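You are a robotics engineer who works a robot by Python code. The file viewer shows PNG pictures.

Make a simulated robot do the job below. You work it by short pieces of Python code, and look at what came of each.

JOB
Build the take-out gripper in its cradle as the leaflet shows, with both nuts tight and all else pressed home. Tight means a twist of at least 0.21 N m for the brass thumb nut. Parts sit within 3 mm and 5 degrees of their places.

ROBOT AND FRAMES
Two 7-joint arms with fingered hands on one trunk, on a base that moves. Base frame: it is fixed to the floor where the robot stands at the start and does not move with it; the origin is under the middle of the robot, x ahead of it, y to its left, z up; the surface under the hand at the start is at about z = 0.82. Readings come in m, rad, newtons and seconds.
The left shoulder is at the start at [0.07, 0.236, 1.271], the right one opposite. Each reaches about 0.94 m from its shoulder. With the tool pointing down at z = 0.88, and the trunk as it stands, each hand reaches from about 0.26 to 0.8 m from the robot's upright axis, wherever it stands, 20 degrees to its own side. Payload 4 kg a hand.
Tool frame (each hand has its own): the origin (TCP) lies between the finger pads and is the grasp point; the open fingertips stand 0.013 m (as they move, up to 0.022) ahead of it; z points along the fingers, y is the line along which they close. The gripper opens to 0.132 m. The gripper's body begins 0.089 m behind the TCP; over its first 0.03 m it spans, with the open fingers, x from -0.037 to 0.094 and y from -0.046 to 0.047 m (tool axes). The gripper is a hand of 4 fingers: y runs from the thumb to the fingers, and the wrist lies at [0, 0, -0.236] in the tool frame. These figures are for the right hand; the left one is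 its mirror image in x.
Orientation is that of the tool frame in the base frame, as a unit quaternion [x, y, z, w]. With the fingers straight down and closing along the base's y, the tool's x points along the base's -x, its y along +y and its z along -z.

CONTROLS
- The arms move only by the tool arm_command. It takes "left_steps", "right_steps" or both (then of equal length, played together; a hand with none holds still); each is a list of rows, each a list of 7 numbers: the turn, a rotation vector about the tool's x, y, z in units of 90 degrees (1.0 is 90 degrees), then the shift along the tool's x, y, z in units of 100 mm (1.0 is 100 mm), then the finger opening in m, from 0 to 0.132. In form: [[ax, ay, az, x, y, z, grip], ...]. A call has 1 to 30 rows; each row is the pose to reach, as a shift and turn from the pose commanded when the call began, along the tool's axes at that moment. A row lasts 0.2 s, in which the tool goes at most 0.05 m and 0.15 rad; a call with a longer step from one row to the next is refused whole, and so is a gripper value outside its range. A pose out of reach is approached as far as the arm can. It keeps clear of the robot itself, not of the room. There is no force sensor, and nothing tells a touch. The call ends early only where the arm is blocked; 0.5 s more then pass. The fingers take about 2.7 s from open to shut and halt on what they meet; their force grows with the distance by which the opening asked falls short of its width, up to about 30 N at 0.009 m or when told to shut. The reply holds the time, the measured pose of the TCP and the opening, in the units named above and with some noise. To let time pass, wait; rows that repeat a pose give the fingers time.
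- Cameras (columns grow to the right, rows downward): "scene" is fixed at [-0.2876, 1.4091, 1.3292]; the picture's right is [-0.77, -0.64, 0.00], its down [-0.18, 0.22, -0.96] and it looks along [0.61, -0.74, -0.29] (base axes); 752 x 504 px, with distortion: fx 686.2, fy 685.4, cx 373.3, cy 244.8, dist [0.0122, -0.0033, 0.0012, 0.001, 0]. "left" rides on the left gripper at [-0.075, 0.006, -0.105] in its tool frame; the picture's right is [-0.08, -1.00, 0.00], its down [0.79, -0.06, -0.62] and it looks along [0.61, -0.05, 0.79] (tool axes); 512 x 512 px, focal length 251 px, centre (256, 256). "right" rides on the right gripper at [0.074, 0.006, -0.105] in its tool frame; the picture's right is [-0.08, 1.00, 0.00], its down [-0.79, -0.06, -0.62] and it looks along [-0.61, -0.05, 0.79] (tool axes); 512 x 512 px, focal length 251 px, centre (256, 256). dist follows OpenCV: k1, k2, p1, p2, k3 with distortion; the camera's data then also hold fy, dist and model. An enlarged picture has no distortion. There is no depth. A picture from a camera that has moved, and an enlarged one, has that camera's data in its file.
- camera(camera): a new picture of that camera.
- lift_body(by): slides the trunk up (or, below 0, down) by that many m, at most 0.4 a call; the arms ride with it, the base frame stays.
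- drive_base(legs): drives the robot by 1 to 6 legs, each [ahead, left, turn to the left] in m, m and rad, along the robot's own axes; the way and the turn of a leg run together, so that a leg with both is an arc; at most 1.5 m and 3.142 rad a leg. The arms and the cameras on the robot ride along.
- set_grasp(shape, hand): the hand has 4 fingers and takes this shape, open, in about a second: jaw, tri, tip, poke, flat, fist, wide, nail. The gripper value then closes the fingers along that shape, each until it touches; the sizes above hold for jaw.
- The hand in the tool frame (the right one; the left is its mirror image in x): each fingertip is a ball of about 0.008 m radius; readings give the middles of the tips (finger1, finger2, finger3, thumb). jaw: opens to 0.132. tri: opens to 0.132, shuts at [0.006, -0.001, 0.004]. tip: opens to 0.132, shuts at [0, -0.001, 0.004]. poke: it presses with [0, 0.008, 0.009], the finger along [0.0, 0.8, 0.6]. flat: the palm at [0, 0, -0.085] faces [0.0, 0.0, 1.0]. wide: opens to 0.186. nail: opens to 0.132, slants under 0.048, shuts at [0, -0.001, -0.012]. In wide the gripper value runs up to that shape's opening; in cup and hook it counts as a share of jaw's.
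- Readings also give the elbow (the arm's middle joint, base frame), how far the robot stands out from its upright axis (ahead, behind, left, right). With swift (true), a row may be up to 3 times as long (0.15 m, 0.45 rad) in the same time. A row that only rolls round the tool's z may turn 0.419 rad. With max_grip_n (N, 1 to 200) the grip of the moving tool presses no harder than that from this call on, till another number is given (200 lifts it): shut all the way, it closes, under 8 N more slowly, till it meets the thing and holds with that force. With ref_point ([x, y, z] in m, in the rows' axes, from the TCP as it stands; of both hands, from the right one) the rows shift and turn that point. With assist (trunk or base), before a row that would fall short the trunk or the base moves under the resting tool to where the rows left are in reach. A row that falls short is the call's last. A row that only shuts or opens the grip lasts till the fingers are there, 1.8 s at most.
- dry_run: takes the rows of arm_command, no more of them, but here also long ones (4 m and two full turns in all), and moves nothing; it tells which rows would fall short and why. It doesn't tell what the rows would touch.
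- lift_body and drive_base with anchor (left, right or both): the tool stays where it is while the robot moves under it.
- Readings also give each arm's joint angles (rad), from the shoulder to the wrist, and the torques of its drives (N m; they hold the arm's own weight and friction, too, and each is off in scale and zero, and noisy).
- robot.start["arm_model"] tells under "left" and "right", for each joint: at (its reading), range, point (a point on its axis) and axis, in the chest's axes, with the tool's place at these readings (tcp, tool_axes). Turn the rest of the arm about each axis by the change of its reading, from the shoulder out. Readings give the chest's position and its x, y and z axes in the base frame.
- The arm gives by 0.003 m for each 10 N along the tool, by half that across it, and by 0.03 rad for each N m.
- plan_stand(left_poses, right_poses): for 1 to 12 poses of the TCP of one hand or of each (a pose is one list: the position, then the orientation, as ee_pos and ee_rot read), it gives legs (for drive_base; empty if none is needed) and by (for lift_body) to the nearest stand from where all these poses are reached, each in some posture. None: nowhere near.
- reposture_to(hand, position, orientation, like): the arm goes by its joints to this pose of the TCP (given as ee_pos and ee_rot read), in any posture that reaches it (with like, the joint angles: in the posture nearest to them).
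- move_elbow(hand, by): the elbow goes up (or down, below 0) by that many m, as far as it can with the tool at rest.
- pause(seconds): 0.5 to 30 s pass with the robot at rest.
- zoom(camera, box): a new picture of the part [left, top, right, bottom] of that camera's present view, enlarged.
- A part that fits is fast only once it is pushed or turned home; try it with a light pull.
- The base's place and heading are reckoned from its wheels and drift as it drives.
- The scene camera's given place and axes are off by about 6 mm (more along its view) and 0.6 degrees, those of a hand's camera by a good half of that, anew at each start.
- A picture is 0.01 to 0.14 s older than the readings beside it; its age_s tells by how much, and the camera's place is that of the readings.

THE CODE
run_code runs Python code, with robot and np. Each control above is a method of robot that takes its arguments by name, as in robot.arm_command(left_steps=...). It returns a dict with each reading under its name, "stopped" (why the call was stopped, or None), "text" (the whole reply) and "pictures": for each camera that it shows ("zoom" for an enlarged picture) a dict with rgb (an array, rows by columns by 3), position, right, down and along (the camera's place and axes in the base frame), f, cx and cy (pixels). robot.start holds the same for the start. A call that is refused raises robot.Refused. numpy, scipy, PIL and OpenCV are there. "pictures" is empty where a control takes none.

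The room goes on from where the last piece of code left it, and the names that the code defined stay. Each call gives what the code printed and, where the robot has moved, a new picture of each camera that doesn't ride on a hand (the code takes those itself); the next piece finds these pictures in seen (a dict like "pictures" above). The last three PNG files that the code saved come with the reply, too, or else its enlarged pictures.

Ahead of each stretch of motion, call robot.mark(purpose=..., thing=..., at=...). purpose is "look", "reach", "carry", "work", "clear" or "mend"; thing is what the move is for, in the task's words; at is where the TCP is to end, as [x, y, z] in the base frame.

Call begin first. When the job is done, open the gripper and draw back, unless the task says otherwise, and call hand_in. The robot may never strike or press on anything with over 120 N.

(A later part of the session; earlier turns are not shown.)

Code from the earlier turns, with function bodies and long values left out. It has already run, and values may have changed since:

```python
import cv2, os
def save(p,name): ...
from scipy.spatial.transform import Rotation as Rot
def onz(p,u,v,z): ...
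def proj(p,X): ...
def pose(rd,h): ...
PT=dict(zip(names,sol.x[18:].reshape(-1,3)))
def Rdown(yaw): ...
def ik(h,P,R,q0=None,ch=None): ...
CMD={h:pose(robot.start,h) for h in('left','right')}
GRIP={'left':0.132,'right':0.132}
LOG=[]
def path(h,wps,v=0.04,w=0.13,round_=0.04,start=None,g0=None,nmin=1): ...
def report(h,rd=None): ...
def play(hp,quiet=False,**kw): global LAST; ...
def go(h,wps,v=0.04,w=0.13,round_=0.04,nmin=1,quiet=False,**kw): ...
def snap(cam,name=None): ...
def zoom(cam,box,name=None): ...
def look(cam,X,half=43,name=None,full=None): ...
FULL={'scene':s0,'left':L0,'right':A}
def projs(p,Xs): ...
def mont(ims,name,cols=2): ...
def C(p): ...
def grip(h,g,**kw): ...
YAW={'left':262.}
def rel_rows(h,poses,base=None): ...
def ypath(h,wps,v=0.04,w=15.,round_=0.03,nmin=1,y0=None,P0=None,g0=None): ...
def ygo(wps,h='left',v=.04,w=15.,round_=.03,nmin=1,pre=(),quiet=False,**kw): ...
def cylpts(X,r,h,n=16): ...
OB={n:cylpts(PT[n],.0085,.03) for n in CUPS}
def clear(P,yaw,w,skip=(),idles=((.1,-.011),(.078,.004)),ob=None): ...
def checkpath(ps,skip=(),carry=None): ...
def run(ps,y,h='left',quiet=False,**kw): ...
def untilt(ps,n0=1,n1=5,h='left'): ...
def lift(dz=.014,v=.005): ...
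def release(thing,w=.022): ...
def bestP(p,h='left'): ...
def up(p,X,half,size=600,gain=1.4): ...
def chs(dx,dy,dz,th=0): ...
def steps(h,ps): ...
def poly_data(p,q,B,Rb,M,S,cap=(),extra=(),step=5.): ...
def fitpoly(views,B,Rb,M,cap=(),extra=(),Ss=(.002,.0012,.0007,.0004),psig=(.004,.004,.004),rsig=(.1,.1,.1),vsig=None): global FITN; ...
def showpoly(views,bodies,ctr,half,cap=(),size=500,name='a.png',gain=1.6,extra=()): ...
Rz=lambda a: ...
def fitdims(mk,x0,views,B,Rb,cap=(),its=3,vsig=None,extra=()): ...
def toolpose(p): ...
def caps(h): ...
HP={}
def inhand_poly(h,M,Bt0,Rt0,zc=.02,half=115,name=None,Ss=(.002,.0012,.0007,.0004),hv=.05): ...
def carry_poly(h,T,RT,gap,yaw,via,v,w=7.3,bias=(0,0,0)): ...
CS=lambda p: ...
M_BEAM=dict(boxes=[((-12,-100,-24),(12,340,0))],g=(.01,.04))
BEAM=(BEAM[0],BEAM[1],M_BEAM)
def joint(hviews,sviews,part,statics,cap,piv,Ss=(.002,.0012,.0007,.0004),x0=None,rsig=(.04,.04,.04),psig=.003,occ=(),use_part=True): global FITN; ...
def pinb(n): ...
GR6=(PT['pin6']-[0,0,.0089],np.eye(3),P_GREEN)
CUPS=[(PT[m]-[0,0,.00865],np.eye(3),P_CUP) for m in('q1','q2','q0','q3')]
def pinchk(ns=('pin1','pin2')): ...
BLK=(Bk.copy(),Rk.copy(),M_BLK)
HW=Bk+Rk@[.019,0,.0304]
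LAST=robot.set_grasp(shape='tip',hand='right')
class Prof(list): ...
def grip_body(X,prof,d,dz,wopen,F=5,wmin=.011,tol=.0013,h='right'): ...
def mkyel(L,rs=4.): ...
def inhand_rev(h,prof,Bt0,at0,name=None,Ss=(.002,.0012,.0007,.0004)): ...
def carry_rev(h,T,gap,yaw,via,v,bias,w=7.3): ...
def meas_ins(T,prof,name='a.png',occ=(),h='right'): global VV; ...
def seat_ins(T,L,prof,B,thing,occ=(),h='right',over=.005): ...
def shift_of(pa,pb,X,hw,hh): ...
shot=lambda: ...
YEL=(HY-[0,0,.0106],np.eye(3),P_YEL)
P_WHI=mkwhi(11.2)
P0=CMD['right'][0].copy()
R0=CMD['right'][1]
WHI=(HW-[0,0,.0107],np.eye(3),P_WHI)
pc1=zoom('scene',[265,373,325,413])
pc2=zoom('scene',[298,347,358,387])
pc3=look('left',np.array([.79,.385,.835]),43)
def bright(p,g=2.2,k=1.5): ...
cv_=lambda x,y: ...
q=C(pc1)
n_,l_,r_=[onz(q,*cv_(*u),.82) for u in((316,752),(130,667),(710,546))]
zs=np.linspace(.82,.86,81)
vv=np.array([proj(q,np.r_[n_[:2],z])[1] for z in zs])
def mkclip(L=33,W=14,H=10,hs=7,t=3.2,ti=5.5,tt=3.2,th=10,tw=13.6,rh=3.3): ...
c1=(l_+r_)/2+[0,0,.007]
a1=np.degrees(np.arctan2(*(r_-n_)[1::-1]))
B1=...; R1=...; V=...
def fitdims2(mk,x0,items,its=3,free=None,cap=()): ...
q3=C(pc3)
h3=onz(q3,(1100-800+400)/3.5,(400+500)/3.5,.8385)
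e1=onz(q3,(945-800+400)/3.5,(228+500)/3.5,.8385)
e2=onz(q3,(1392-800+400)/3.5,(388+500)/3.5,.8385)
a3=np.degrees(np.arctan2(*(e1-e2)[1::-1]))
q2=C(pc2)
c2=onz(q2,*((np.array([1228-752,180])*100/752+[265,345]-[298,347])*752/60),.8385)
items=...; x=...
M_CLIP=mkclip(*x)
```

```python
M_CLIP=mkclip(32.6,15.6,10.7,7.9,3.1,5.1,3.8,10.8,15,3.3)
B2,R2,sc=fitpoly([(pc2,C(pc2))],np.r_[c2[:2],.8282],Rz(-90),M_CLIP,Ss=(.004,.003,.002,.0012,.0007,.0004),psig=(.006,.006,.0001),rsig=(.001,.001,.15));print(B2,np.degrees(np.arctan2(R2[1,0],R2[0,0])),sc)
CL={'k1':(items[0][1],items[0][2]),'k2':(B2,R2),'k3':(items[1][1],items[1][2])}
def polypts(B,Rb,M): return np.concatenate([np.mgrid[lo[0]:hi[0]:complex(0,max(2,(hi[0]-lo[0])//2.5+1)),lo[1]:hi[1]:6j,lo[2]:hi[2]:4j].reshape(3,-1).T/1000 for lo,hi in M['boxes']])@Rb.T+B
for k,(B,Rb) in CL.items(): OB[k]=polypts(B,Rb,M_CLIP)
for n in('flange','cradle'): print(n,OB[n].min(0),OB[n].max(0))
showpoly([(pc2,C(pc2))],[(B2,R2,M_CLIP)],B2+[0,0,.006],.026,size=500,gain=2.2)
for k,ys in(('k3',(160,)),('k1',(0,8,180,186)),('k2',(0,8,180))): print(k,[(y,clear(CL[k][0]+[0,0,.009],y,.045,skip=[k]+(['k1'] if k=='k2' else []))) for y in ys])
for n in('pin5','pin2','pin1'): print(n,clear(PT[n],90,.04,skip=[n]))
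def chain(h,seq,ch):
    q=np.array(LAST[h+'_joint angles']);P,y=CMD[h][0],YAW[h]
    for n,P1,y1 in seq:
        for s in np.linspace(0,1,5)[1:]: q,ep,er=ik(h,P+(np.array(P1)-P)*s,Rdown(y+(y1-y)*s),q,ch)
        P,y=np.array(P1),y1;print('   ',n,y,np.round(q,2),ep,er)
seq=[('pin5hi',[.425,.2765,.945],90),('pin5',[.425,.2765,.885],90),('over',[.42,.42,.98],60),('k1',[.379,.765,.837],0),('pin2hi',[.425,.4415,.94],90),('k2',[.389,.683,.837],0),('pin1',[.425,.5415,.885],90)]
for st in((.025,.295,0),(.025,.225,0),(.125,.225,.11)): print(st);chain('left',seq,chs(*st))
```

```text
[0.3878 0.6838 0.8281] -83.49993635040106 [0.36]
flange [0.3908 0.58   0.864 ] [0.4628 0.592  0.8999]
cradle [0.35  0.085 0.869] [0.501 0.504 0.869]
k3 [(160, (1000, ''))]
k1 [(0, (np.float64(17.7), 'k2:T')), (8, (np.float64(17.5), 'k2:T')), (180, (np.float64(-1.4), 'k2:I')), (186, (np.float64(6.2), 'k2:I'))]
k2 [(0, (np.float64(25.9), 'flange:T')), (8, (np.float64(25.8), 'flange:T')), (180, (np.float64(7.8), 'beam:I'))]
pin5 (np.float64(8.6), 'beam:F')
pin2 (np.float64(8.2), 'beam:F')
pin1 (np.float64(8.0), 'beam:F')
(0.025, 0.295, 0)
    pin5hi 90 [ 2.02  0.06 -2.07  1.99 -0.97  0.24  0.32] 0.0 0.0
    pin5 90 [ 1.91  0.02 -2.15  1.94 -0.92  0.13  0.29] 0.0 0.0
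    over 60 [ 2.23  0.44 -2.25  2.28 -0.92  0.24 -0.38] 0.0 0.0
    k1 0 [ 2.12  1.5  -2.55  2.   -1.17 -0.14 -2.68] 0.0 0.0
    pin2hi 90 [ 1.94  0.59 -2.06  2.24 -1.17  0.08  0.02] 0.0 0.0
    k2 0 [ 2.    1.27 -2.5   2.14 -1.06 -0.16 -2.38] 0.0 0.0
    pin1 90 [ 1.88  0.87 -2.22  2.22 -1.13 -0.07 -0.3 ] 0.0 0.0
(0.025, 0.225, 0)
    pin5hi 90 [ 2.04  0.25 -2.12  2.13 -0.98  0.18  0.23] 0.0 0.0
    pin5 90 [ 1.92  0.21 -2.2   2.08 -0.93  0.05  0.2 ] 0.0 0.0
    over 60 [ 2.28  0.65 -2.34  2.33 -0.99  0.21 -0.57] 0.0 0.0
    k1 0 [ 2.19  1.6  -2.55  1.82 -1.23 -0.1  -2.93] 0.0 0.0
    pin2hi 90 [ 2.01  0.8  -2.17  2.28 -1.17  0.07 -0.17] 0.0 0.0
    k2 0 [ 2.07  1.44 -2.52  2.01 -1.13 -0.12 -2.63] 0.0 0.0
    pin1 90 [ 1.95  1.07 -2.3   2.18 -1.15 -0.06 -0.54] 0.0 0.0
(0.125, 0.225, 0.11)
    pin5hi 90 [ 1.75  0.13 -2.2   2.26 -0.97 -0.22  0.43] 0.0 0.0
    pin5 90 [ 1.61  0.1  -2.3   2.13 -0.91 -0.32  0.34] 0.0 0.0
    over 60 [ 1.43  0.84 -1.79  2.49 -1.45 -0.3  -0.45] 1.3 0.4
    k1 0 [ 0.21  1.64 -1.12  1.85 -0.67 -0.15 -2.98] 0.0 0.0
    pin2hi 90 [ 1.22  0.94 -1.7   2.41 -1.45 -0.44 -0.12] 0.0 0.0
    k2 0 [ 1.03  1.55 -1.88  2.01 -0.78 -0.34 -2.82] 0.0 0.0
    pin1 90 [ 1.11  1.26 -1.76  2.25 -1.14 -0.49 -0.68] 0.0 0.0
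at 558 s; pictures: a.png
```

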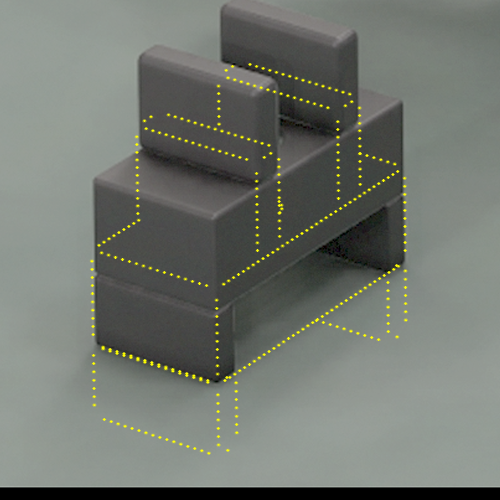

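```python
B2,R2,sc=fitpoly([(pc2,C(pc2))],np.array([.3984,.6725,.8282]),Rz(-84),M_CLIP,Ss=(.002,.0012,.0007,.0004),psig=(.006,.006,.0001),rsig=(.001,.001,.15));print(B2,np.degrees(np.arctan2(R2[1,0],R2[0,0])),sc);CL['k2']=(B2,R2);OB['k2']=polypts(B2,R2,M_CLIP)
K=CL['k3'][0];robot.mark(purpose='reach',thing='black clip',at=[float(K[0]),float(K[1]),.8372])
P0=CMD['right'][0].copy()
pr_,yr=ypath('right',[(P0+[0,0,.02],265,None),([P0[0]+.005,P0[1]-.005,.975],264,None),([.55,.12,.995],240,.06),([.56,-.08,1.0],215,.08)],v=[.012,.024,.038,.038],w=7,round_=.035);pr_=untilt(pr_,1,5,'right')
pl_,yl=ypath('left',[([.74,.38,.97],168,.048),(K+[0,0,.04],160,.047)],v=[.02,.02],w=7,round_=.04)
pl_=[(CMD['left'][0],CMD['left'][1],GRIP['left'])]*(len(pr_)-len(pl_))+pl_
print(checkpath(pr_[2:]),checkpath(pl_),steps('left',pl_),steps('right',pr_))
play({'left':pl_,'right':pr_});YAW['left']=yl;YAW['right']=yr
def seeclip(K,RK,name='a.png'):
    FULL['left']=snap('left');p=look('left',K+[0,0,.006],55);P,Rm=toolpose(p);dP=P-bestP(p);V=[(p,C(p))]
    B,Rb,sc=fitpoly(V,K+dP,RK,M_CLIP,caps('left'),Ss=(.003,.002,.0012,.0007,.0004),psig=(.004,.004,.001),rsig=(.003,.003,.1))
    showpoly(V,[(B,Rb,M_CLIP)],B+[0,0,.006],.034,caps('left'),550,name,2.2);az=np.degrees(np.arctan2(Rb[1,0],Rb[0,0]))
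    print('clip-TCP (tool)',np.round(Rm.T@(B-P)*1000,1),'world',np.round(B-dP,4),'az',round(az,2),sc);return B-P,B-dP,Rb,sc[0]
d,K,RK,sc=seeclip(*CL['k3'])
```

```text
[0.3984 0.6723 0.8282] -84.28946094832038 [0.78]
(np.float64(11.5), 'whi:T', 0) (np.float64(18.6), 'k3:F', 16) (np.float64(0.0182), 0.0489) (np.float64(0.0391), 0.0825)
t=562.6 left P=[0.7871 0.3736 0.868 ] yaw=160.2 dP=[-1.2  0.2 -0.2] dR=[ 0.32 -0.17  0.19] w=0.0475 stop=None
t=562.6 right P=[ 0.5604 -0.0825  1.0021] yaw=-145.2 dP=[ 0.4 -2.5  2.1] dR=[ 0.22  0.07 -0.2 ] w=0.0783 stop=None
clip-TCP (tool) [ 2.2  0.1 40.2] world [0.79   0.3731 0.8276] az -110.21 [0.88]
at 563 s; pictures: scene, a.png
```

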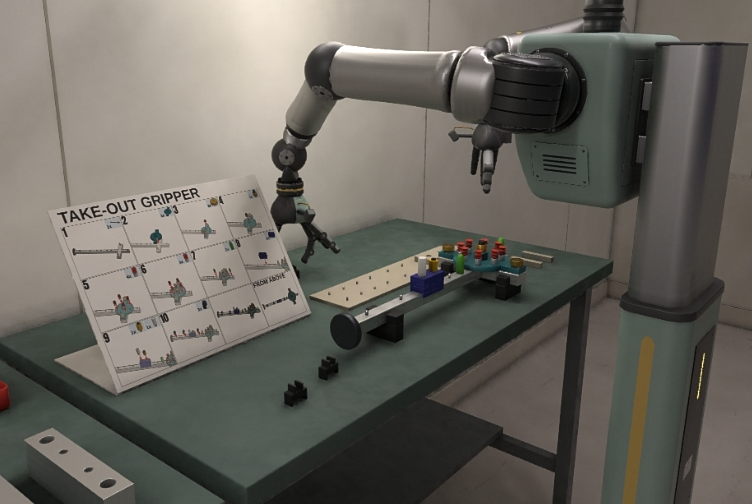

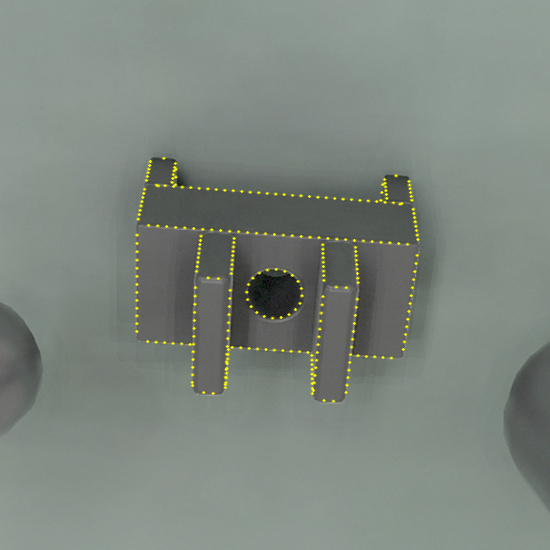

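```python
def grip_clip(d,K,RK,yaw):
    Pg=CMD['left'][0]+d+[0,0,.0095]
    ygo([(Pg+[0,0,.012],yaw,.044),(Pg,yaw,.043)],v=[.009,.005],quiet=True)
    d,K,RK,sc=seeclip(K,RK);dt=CMD['left'][1].T@d
    if sc<.5 or abs(dt[0])>.003 or abs(dt[1])>.003 or not .0075<dt[2]<.0115: print('NOT GRIPPED');return False
    grip('left',0.0,max_grip_n=6,quiet=True);print('gripped',LAST['left_gripper_width'],LAST['left_fingertips'])
    Rm=CMD['left'][1];HP.clear();HP.update(Bt=dt,Rt=Rm.T@RK);return LAST['left_gripper_width']>.024
def inhand_clip(name='b.png',Ss=(.002,.0012,.0007,.0004)):
    p=inhand_poly('left',M_CLIP,HP['Bt'],HP['Rt'],zc=.006,half=58,Ss=Ss);P,Rm=toolpose(p);B,Rb=P+Rm@HP['Bt'],Rm@HP['Rt']
    if name:
        showpoly([(p,C(p))],[(B,Rb,M_CLIP)],B+[0,0,.006],.03,caps('left'),550,name,2.2)
        print('in hand',np.round(HP['Bt']*1000,1),'up',np.round(np.degrees(HP['Rt'][:2,2]),1),'long',np.round(np.degrees(HP['Rt'][:,0]),1),HP['s'])
    return p
if grip_clip(d,K,RK,159.8):
    OB.pop('k3');robot.mark(purpose='carry',thing='black clip',at=[float(v) for v in PT['pin5']])
    lift(.018,.006);inhand_clip()
```

```text
clip-TCP (tool) [-1.9 -1.1 10.1] world [0.7892 0.374  0.8271] az -110.14 [0.91]
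gripped 0.0289 [[-0.0227, 0.0944, -0.0049], [0.0002, 0.0218, 0.0049], [0.0232, 0.093, -0.0039], [-0.0003, -0.0246, 0.0031]]
in hand [-1.9 -0.5  9.6] up [-0.4  0.2] long [-0.3 57.3  0.2] 0.87
at 567 s; pictures: scene, a.png, b.png
```

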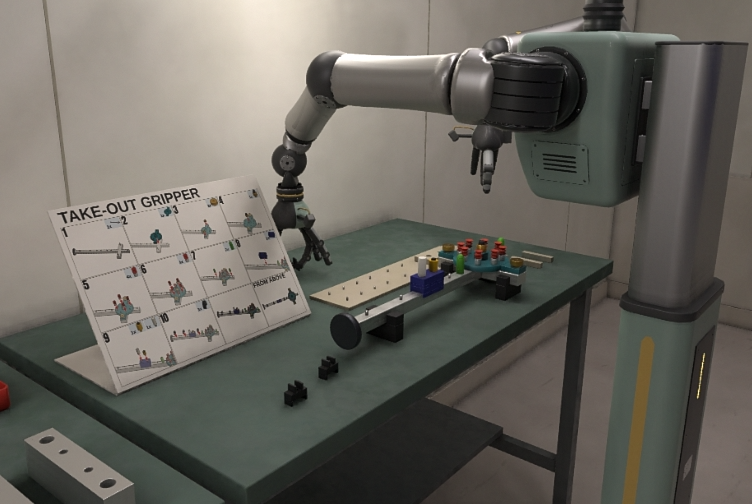

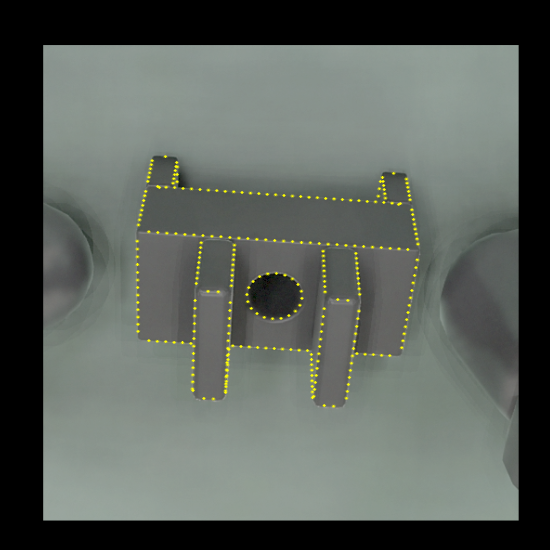

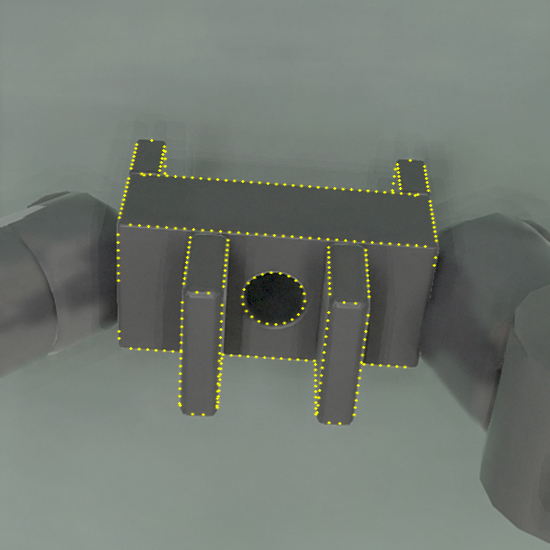

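```python
D2=np.array([-.10,.07,0]);P0=CMD['left'][0].copy();Ph=PT['pin5']*[1,1,0]+[0,.0015,.962]
ps,y=ypath('left',[(P0+[-.01,-.008,.04],157,None),([.66,.29,.955],120,None),(Ph-D2,90,None)],v=[.02,.036,.034],w=7.3,round_=.04)
c=checkpath(ps,carry=(.018,.018));print(c,steps('left',ps),robot.dry_run(left_steps=rel_rows('left',ps))['text'][:60])
if c[0]>5:
    run(ps,y);pre={h:pose(LAST,h) for h in('left','right')}
    rd=robot.drive_base(legs=[[float(D2[0]),float(D2[1]),0]]);LAST=rd;LOG.append(rd);print(rd['stopped'],rd['robot x, y, heading'],rd['left_gripper_width'])
    for h in('left','right'): CMD[h]=(CMD[h][0]+D2,CMD[h][1]);report(h)
    inhand_clip();save(FULL['left'],'a.png')
```

```text
(np.float64(31.1), 'cq1:I', 13) (np.float64(0.0321), 0.1221) every row is in reach
left fingertips at the last pose, as n
t=570.4 left P=[0.5248 0.2083 0.9619] yaw=90.2 dP=[-0.4  0.3 -0.1] dR=[0.16 0.16 0.16] w=0.0287 stop=None
None [0.0291, 0.296, -0.003] 0.0287
t=572.2 left P=[0.4227 0.2775 0.9632] yaw=90.2 dP=[-2.5 -0.5  1.2] dR=[0.08 0.08 0.16] w=0.0287 stop=None
t=572.2 right P=[ 0.459 -0.013  1.002] yaw=-145.2 dP=[-1. -3.  2.] dR=[ 0.25 -0.04 -0.2 ] w=0.0783 stop=None
in hand [-1.7 -0.5  9.6] up [-0.8  0.4] long [-0.1 57.3  0.4] 0.87
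at 572 s; pictures: scene, b.png, a.png
```

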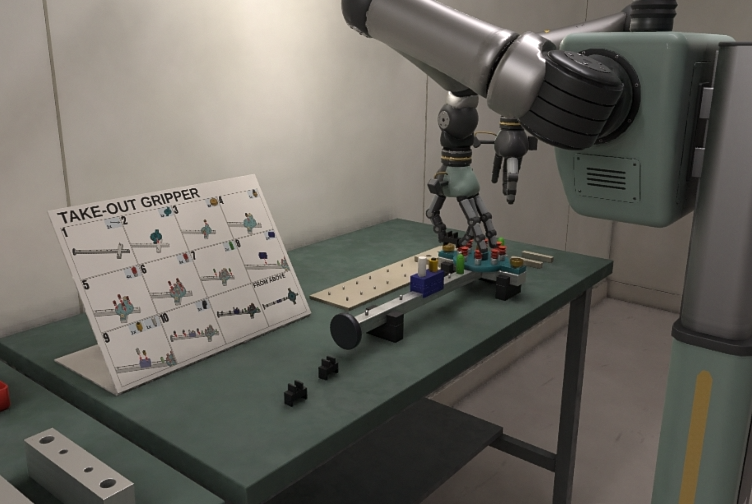

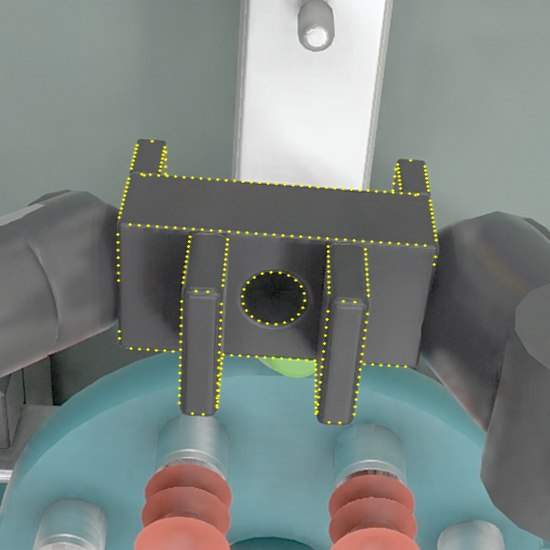

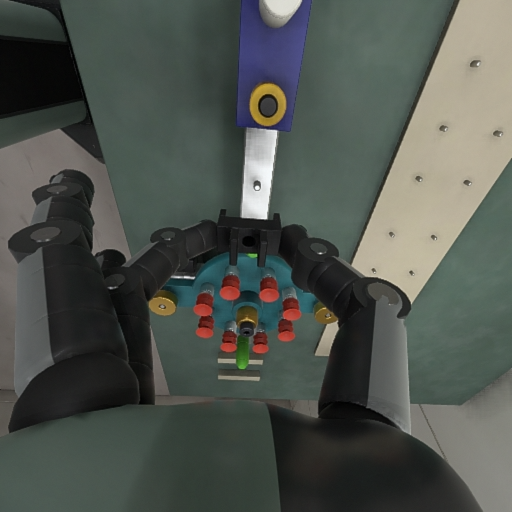

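```python
RC=Rz(180-.126);CAML=np.zeros(3);CLIPS=[]
def meas_clip(n,T,name='a.png',Ss=(.0025,.002,.0012,.0007,.0004),pin=True):
    global VV,CAML,XL
    p=inhand_clip(None,Ss=(.0012,.0007,.0004));P,Rm=toolpose(p);B0,R0=P+Rm@HP['Bt'],Rm@HP['Rt'];cap=caps('left');Tp=PT[n]
    if n=='pin5': looks=[(BLK[0]+[0,-.028,.03],70),(PT['pin6']+[0,-.02,.015],70)];st=[BLK,YEL,GR6,BEAM]+CUPS
    elif n=='pin2': looks=[(BLK[0]+[0,.02,.03],70),(Tp+[0,.045,-.009],70)];st=[BLK,WHI,BEAM,pinb('pin1')]
    else: looks=[(PT['pin2']+[0,-.03,0],60),(Tp+[0,.02,-.009],60)];st=[BLK,WHI,BEAM]+([pinb('pin2')] if len(CLIPS)<2 else [])
    st=([pinb(n)] if pin else [])+st+CLIPS
    hv=[p]+[look('left',X,hf) for X,hf in looks]
    if B0[2]-Tp[2]>.02: hv.append(look('left',Tp,43))
    for k in hv[1:]: k['part']=False
    s=look('scene',(Tp+B0)/2,42);x0=np.zeros(14);x0[:3]=CAML+(bestP(p)-P)
    B,Rb,x,VV=joint([(k,C(k)) for k in hv],[(s,CS(s))],(B0,R0,M_CLIP),st,cap,P,Ss=Ss,psig=.0005,rsig=(.01,.01,.005),x0=x0);XL=x;CAML=x[:3]-(bestP(p)-P)
    print('B-T',np.round((B-T)*1000,2),'rot',np.round(np.degrees(Rot.from_matrix(Rb@RC.T).as_rotvec()),2),'cam',np.round(x[:3]*1000,1),np.round(np.degrees(x[3:6]*10),2),'slip',np.round(x[6:9]*1000,1),np.round(HP['Bt']*1000,1),FITN)
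    if name:
        pb=(B,Rb,M_CLIP);ex=[pb]+[b for b in st if b[2] is not M_BEAM];ims=showpoly([VV[0]],[pb]+st,B+[0,0,.003],.032,cap,500,None,2,extra=ex)
        for v,(X,hf) in zip(VV[1:3],looks): ims+=showpoly([v],[pb]+st,X,.04,cap,500,None,extra=ex)
        ims+=showpoly([VV[-1]],[pb]+st,(Tp+B0)/2,max(.03,(B0[2]-Tp[2])*.8),cap,500,None,2,extra=ex);mont(ims,name,4)
    return B,Rb
T=PT['pin5'].copy();Bk,Rk=meas_clip('pin5',T,Ss=(.005,.004,.003,.002,.0012,.0007,.0004))
```

```text
B-T [-5.1   3.72 68.21] rot [-0.53 -0.07  0.11] cam [-3.2  0.7  0.5] [-0.07  0.18 -0.11] slip [-0.  -0.2 -0.3] [-1.7 -0.5  9.6] {'lP': (437, 0.88), 'lS': (1497, 0.79), 'sP': (159, 0.96), 'sS': (917, 0.87)}
at 572 s; pictures: a.png
```

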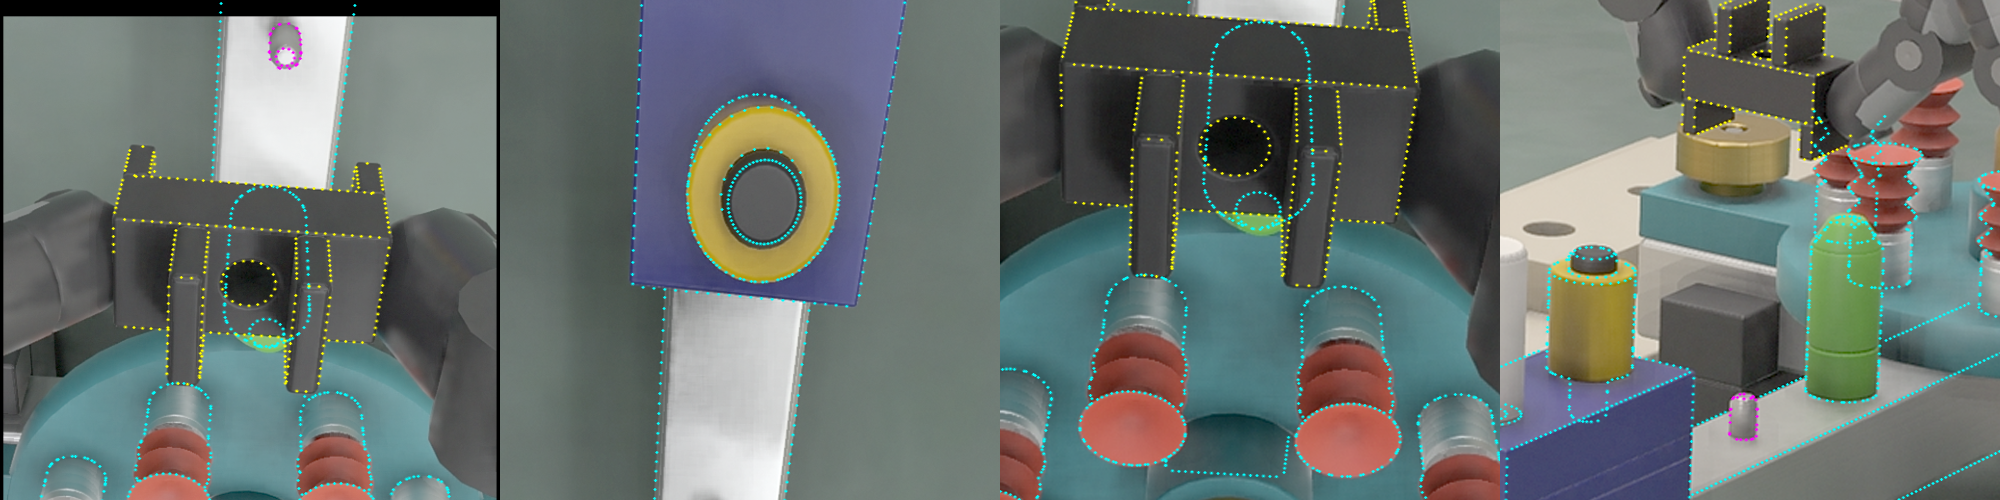

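```python
def lower_clip(B,Rb,T,gap):
    h='left';Rc=RC@Rb.T;arm=CMD[h][1]@HP['Bt'];P=CMD[h][0]+(T+[0,0,gap]-B)+arm-Rc@arm;R=Rc@CMD[h][1]
    ps=path(h,[(P+[0,0,min(.02,(CMD[h][0][2]-P[2])*.4)],R,None),(P,R,None)],v=.011,w=.02,round_=.01)
    c=checkpath(ps,skip=['beam','pin5','pin2','pin1']);print(c)
    if c[0]>2: play({h:ps})
lower_clip(Bk,Rk,T,.0025);Bk,Rk=meas_clip('pin5',T)
```

```text
(np.float64(22.8), 'g6:F', 5)
t=574.1 left P=[0.4297 0.274  0.8958] yaw=90.2 dP=[-0.6 -0.2 -0.5] dR=[ 0.03 -0.15  0.27] w=0.0287 stop=None
B-T [ 1.08 -0.61  2.36] rot [ 0.1  -0.12  0.04] cam [-2.7 -0.2  1.6] [ 0.04  0.33 -0.08] slip [ 0.  -0.1 -0.1] [-1.7 -0.5  9.5] {'lP': (439, 0.91), 'lS': (1550, 0.75), 'sP': (139, 0.96), 'sS': (670, 0.85)}
at 574 s; pictures: scene, a.png
```

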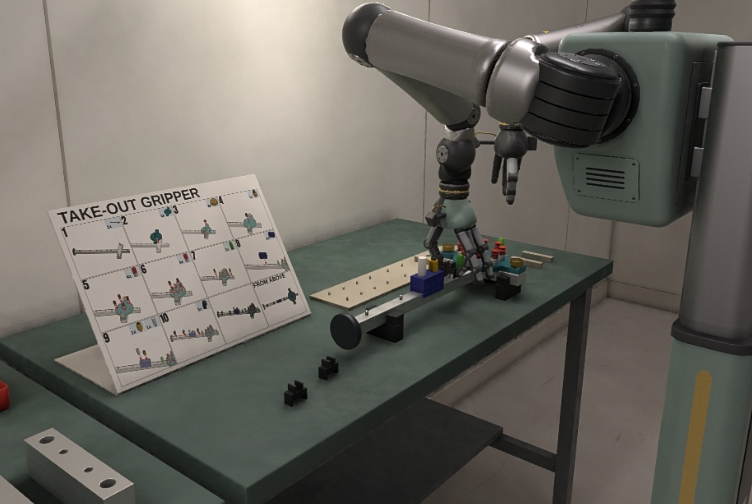

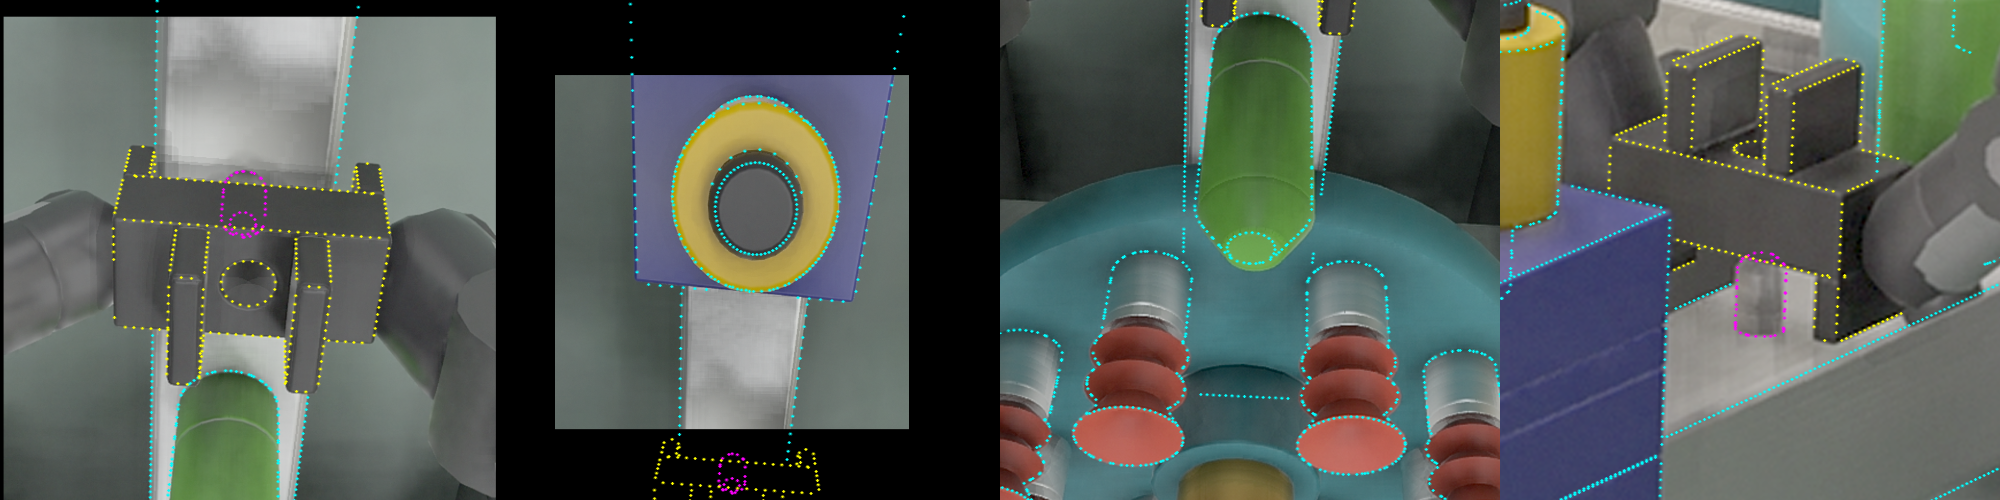

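```python
def enter_clip(n,B,k=.85,depth=.004):
    T=PT[n];d=(T-B)*k;P0=CMD['left'][0].copy();R0=CMD['left'][1];gap=B[2]-T[2]
    play({'left':[(P0+[d[0],d[1],z],R0,0.) for z in np.r_[np.linspace(0,-gap+.0008,3)[1:],-gap-.0003,-gap-.0015,-gap-.0028,-gap-depth]]})
    return meas_clip(n,T,Ss=(.002,.0012,.0007,.0004),pin=False)
Bk,Rk=enter_clip('pin5',Bk)
```

```text
t=575.6 left P=[0.4274 0.2735 0.8899] yaw=90.2 dP=[-2.  -1.2 -0. ] dR=[ 0.03 -0.15  0.27] w=0.0286 stop=None
B-T [ 0.3   0.15 -4.29] rot [ 0.5  -0.11  0.  ] cam [-3.1 -0.   0.6] [ 0.05  0.45 -0.09] slip [-0.  0.  0.] [-1.7 -0.4  9.6] {'lP': (443, 0.88), 'lS': (1568, 0.75), 'sP': (132, 0.86), 'sS': (639, 0.85)}
at 576 s; pictures: scene, a.png
```

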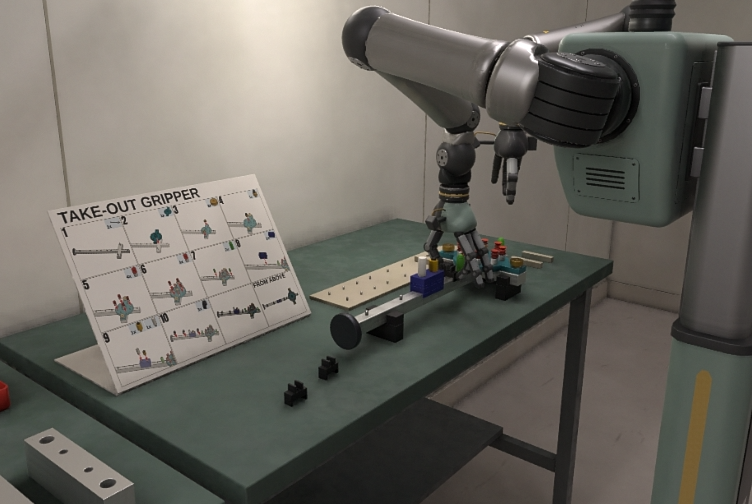

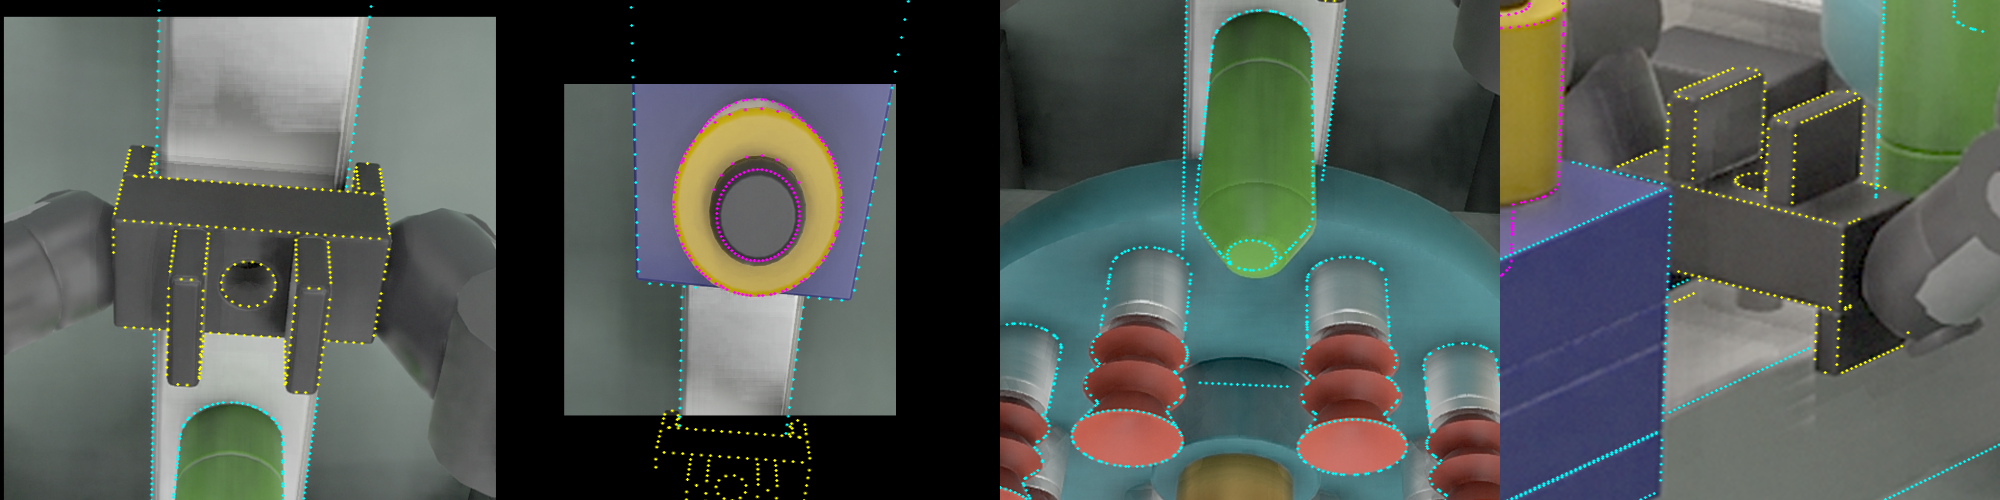

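```python
def finish_clip(n,B,ref,over=.0075,up_=.002):
    TH=PT[n]-[0,0,.009];robot.mark(purpose='work',thing='black clip',at=[float(v) for v in CMD['left'][0]+[0,0,TH[2]-B[2]]])
    go('left',[(CMD['left'][0]+[0,0,TH[2]-B[2]-over],None,None)],v=.002,max_grip_n=22);sh=lambda:look('scene',TH,42);s1=sh()
    B,Rb=meas_clip(n,TH,Ss=(.004,.003,.002,.0012,.0007,.0004),pin=False);print(LAST['left_joint torques'][:4])
    if B[2]-TH[2]>.001: return B,Rb,'not home'
    go('left',[(CMD['left'][0]+[0,0,over+up_],None,None)],v=.0025);s2=sh();print(LAST['left_joint torques'][:4])
    print('clip',shift_of(s1,s2,TH+[0,0,.017],.011,.006),'ref',shift_of(s1,s2,ref,.006,.006))
    B,Rb=meas_clip(n,TH,None,Ss=(.003,.002,.0012,.0007,.0004),pin=False);mont([up(s,TH+[0,0,.005],.03,600,2) for s in(s1,s2)],'b.png',2)
    return B,Rb,'pulled'
Bk,Rk,s=finish_clip('pin5',Bk,BLK[0]+[-.016,-.034,.026]);print(s)
```

```text
t=577.6 left P=[0.4274 0.2737 0.8823] yaw=90.2 dP=[-2.  -1.   4.6] dR=[-0.05 -0.23  0.27] w=0.0289 stop=None
B-T [-0.05  0.27  0.34] rot [0.17 0.09 0.01] cam [-2.2  0.2  0.3] [ 0.13  0.37 -0.09] slip [-0.  -0.2  2.2] [-2.  -0.3  9.1] {'lP': (445, 0.88), 'lS': (1547, 0.76), 'sP': (119, 0.94), 'sS': (634, 0.87)}
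[15.26, 0.4, 4.25, -1.42]
t=579.0 left P=[0.4261 0.274  0.8862] yaw=90.2 dP=[-3.3 -0.7 -1. ] dR=[ 0.11 -0.07  0.27] w=0.0285 stop=None
[22.57, 1.15, 9.54, -1.18]
clip [-0.01  0.01] ref [ 0.04 -0.01]
B-T [ 0.01 -0.27  2.16] rot [-1.33 -0.05 -0.06] cam [-2.6  0.9  1.5] [-1.01  0.24 -0.06] slip [0.  0.1 0.2] [-1.7 -0.5  9.5] {'lP': (434, 0.88), 'lS': (1594, 0.43), 'sP': (124, 0.69), 'sS': (633, 0.84)}
pulled
at 579 s; pictures: scene, a.png, b.png
```

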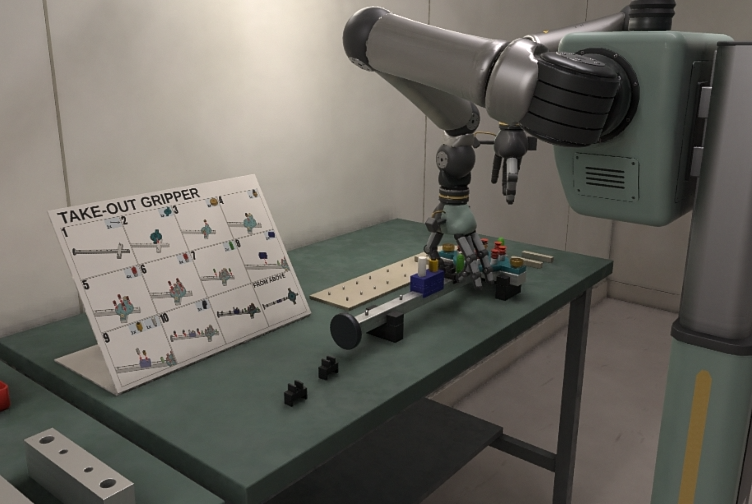

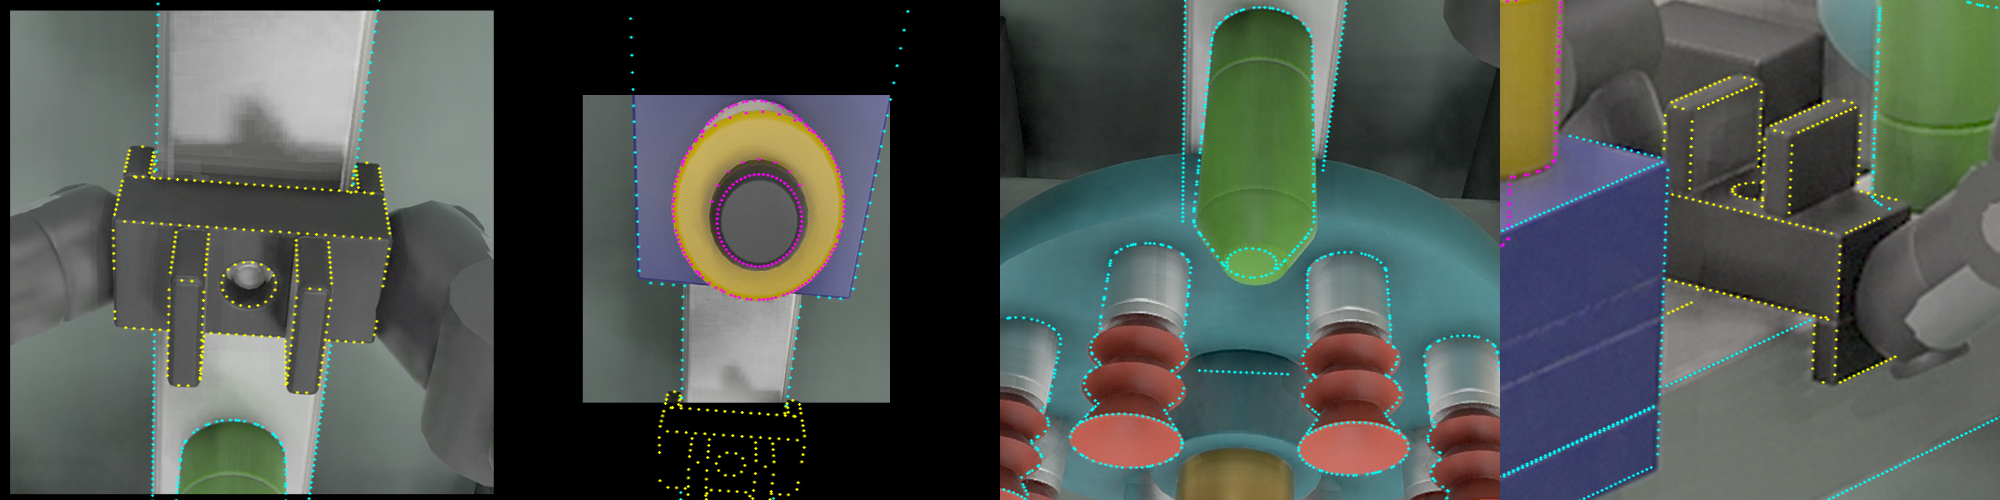

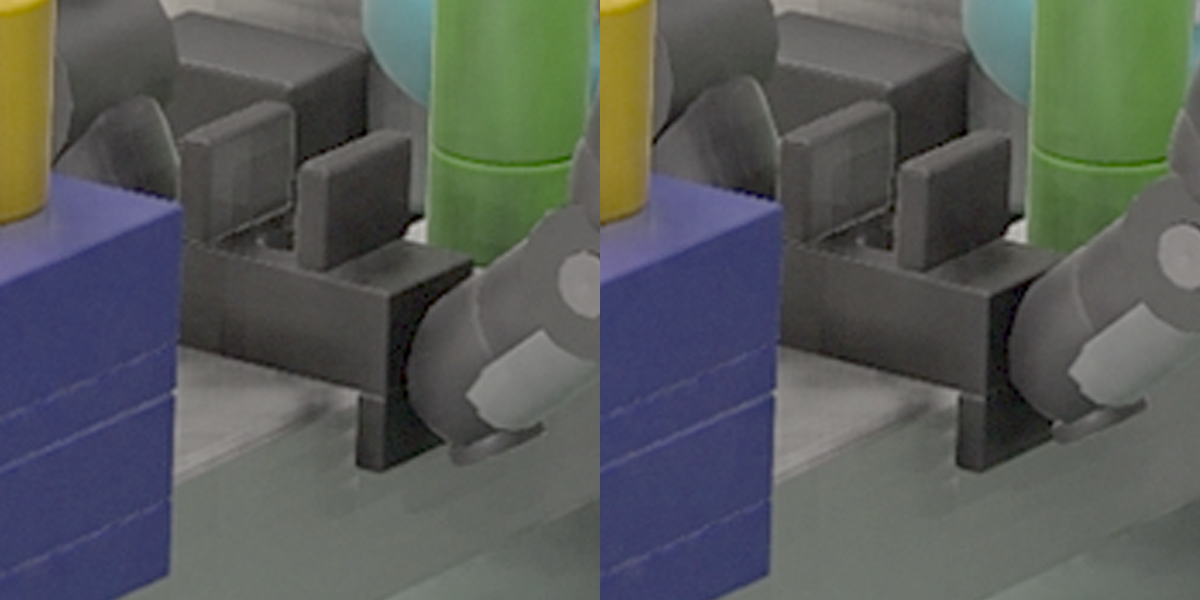

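```python
def placed_clip(n):
    b=(PT[n]-[0,0,.0087],RC,M_CLIP);CLIPS.append(b);OB['k'+n]=polypts(*b)
LB=np.array([.0045,-.0003,-.0005])
def clip_hover(k,yaw,zt):
    K=CL[k][0];robot.mark(purpose='reach',thing='black clip',at=[float(K[0]+LB[0]),float(K[1]),.8372]);P0=CMD['left'][0].copy();y0=YAW['left']
    ps,y=ypath('left',[(P0+[0,0,.025],y0,None),([P0[0],P0[1]+.004,zt],y0-2,None),([K[0]+.012,K[1]-.07,.945],yaw+20,.047),(K+LB+[0,0,.045],yaw,.047)],v=[.014,.028,.04,.028],w=7.3,round_=.04);ps=untilt(ps,1,5)
    c=checkpath([(P-LB,R,g) for P,R,g in ps[2:]]);print(c,steps('left',ps))
    if c[0]>3: run(ps,y);return True
release('black clip',.043);placed_clip('pin5')
if LAST['left_gripper_width']>.038 and clip_hover('k1',-.6,.978):
    print(LAST['left_joint angles']);d,K,RK,sc=seeclip(CL['k1'][0]+LB,Rz(180)@CL['k1'][1])
```

```text
open 0.044
(np.float64(18.5), 'whi:T', 5) (np.float64(0.0395), 0.1127)
t=585.8 left P=[0.381  0.7648 0.872 ] yaw=-0.5 dP=[-2.5 -0.3 -0.7] dR=[ 0.11 -0.12  0.14] w=0.0469 stop=None
[2.072, 1.555, -2.332, 2.047, -1.332, -0.117, -2.674]
clip-TCP (tool) [-0.3 -0.6 49.6] world [0.3829 0.7647 0.8228] az 89.84 [0.38]
at 586 s; pictures: scene, a.png
```

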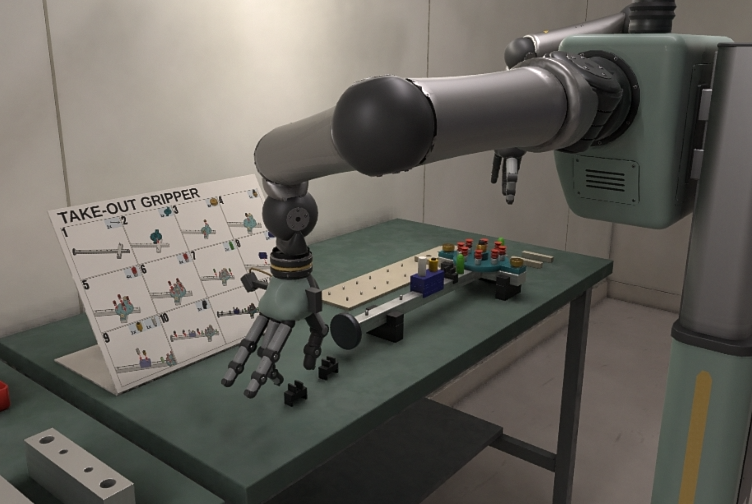

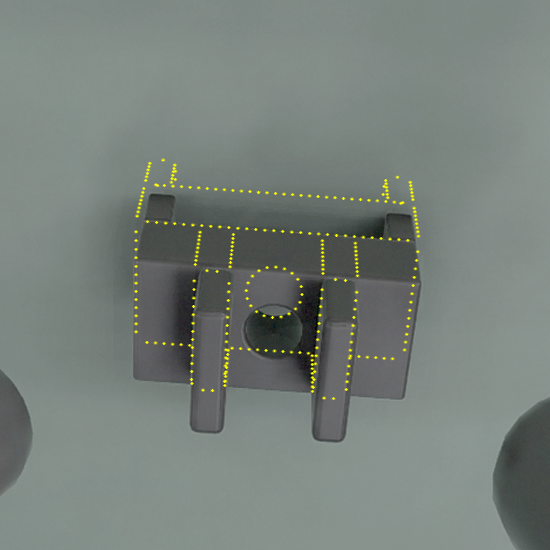

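```python
def seeclip(K,RK,name='a.png'):
    FULL['left']=snap('left');p=look('left',K+[0,0,.006],58);P,Rm=toolpose(p);dP=P-bestP(p);best=None;cap=caps('left')
    for dx,dy in((0,0),(.003,0),(-.003,0),(.006,0),(0,.003),(0,-.003),(.003,.003),(.003,-.003)):
        V=[(p,C(p))];B,Rb,sc=fitpoly(V,np.r_[K[:2],.8279]+dP+Rm@[dx,dy,0],RK,M_CLIP,cap,Ss=(.002,.0012,.0007,.0004),psig=(.004,.004,.001),rsig=(.003,.003,.1))
        if best is None or sc[0]>best[0]: best=(sc[0],B,Rb,V)
        if sc[0]>.78: break
    sc,B,Rb,V=best;showpoly(V,[(B,Rb,M_CLIP)],B+[0,0,.006],.032,cap,550,name,2.2);az=np.degrees(np.arctan2(Rb[1,0],Rb[0,0]))
    print('clip-TCP (tool)',np.round(Rm.T@(B-P)*1000,1),'world',np.round(B-dP,4),'az',round(az,2),sc);return B-P,B-dP,Rb,sc
d,K,RK,sc=seeclip(CL['k1'][0]+[.001,0,0],Rz(180)@CL['k1'][1])
```

```text
clip-TCP (tool) [ 2.5 -0.8 45.1] world [0.3801 0.7645 0.8273] az 89.58 0.9
at 586 s; pictures: a.png
```

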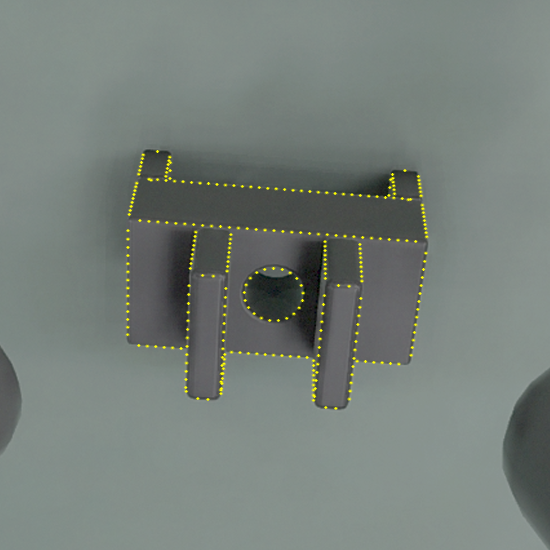

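```python
def carry_clip(n,gap=.004):
    T=PT[n];P0=CMD['left'][0].copy();y0=YAW['left']
    ps,y,Pe=carry_poly('left',T,RC,gap,90,lambda Pe:[(P0+[.003,-.005,.04],y0+3,None),([.41,.62,.945],45,None),([Pe[0],Pe[1]+.004,.935],90,None)],v=[.02,.036,.034,.016,.006],bias=LB)
    c=checkpath([(P-LB,R,g) for P,R,g in ps],skip=[n,'beam'],carry=(.017,.018));print(c)
    if c[0]>3: run(ps,y);return True
if grip_clip(d,K,RK,-.4):
    OB.pop('k1');robot.mark(purpose='carry',thing='black clip',at=[float(v) for v in PT['pin2']+LB])
    lift(.018,.006);inhand_clip()
    if HP['s']>.6 and carry_clip('pin2'): T=PT['pin2'].copy();Bk,Rk=meas_clip('pin2',T,Ss=(.003,.0025,.002,.0012,.0007,.0004))
```

```text
clip-TCP (tool) [-0.9  1.2 11.5] world [0.3806 0.7654 0.8262] az 89.31 0.92
gripped 0.0294 [[-0.0228, 0.0952, -0.0057], [0.0, 0.0229, 0.0043], [0.0227, 0.0911, -0.0024], [-0.0005, -0.0225, 0.0035]]
in hand [-1.   0.4 11.1] up [-0.5  0.8] long [-0.1 57.3  0.8] 0.92
fix [ 0.52  0.78 -0.01] end [0.4306 0.4401 0.8999] 19 (np.float64(0.0296), 0.1312)
(np.float64(24.9), 'flange:part', 9)
t=595.2 left P=[0.4295 0.4404 0.9002] yaw=90.0 dP=[-1.1  0.3  0.3] dR=[0.05 0.11 0.01] w=0.0294 stop=None
B-T [0.53 0.15 4.23] rot [-0.86  0.38 -0.01] cam [-2.4 -1.1  0.8] [0.24 0.27 0.18] slip [0.  0.4 0.7] [-1.1  0.4 11. ] {'lP': (425, 0.89), 'lS': (713, 0.85), 'sP': (169, 0.95), 'sS': (279, 0.9)}
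at 595 s; pictures: scene, b.png, a.png
```

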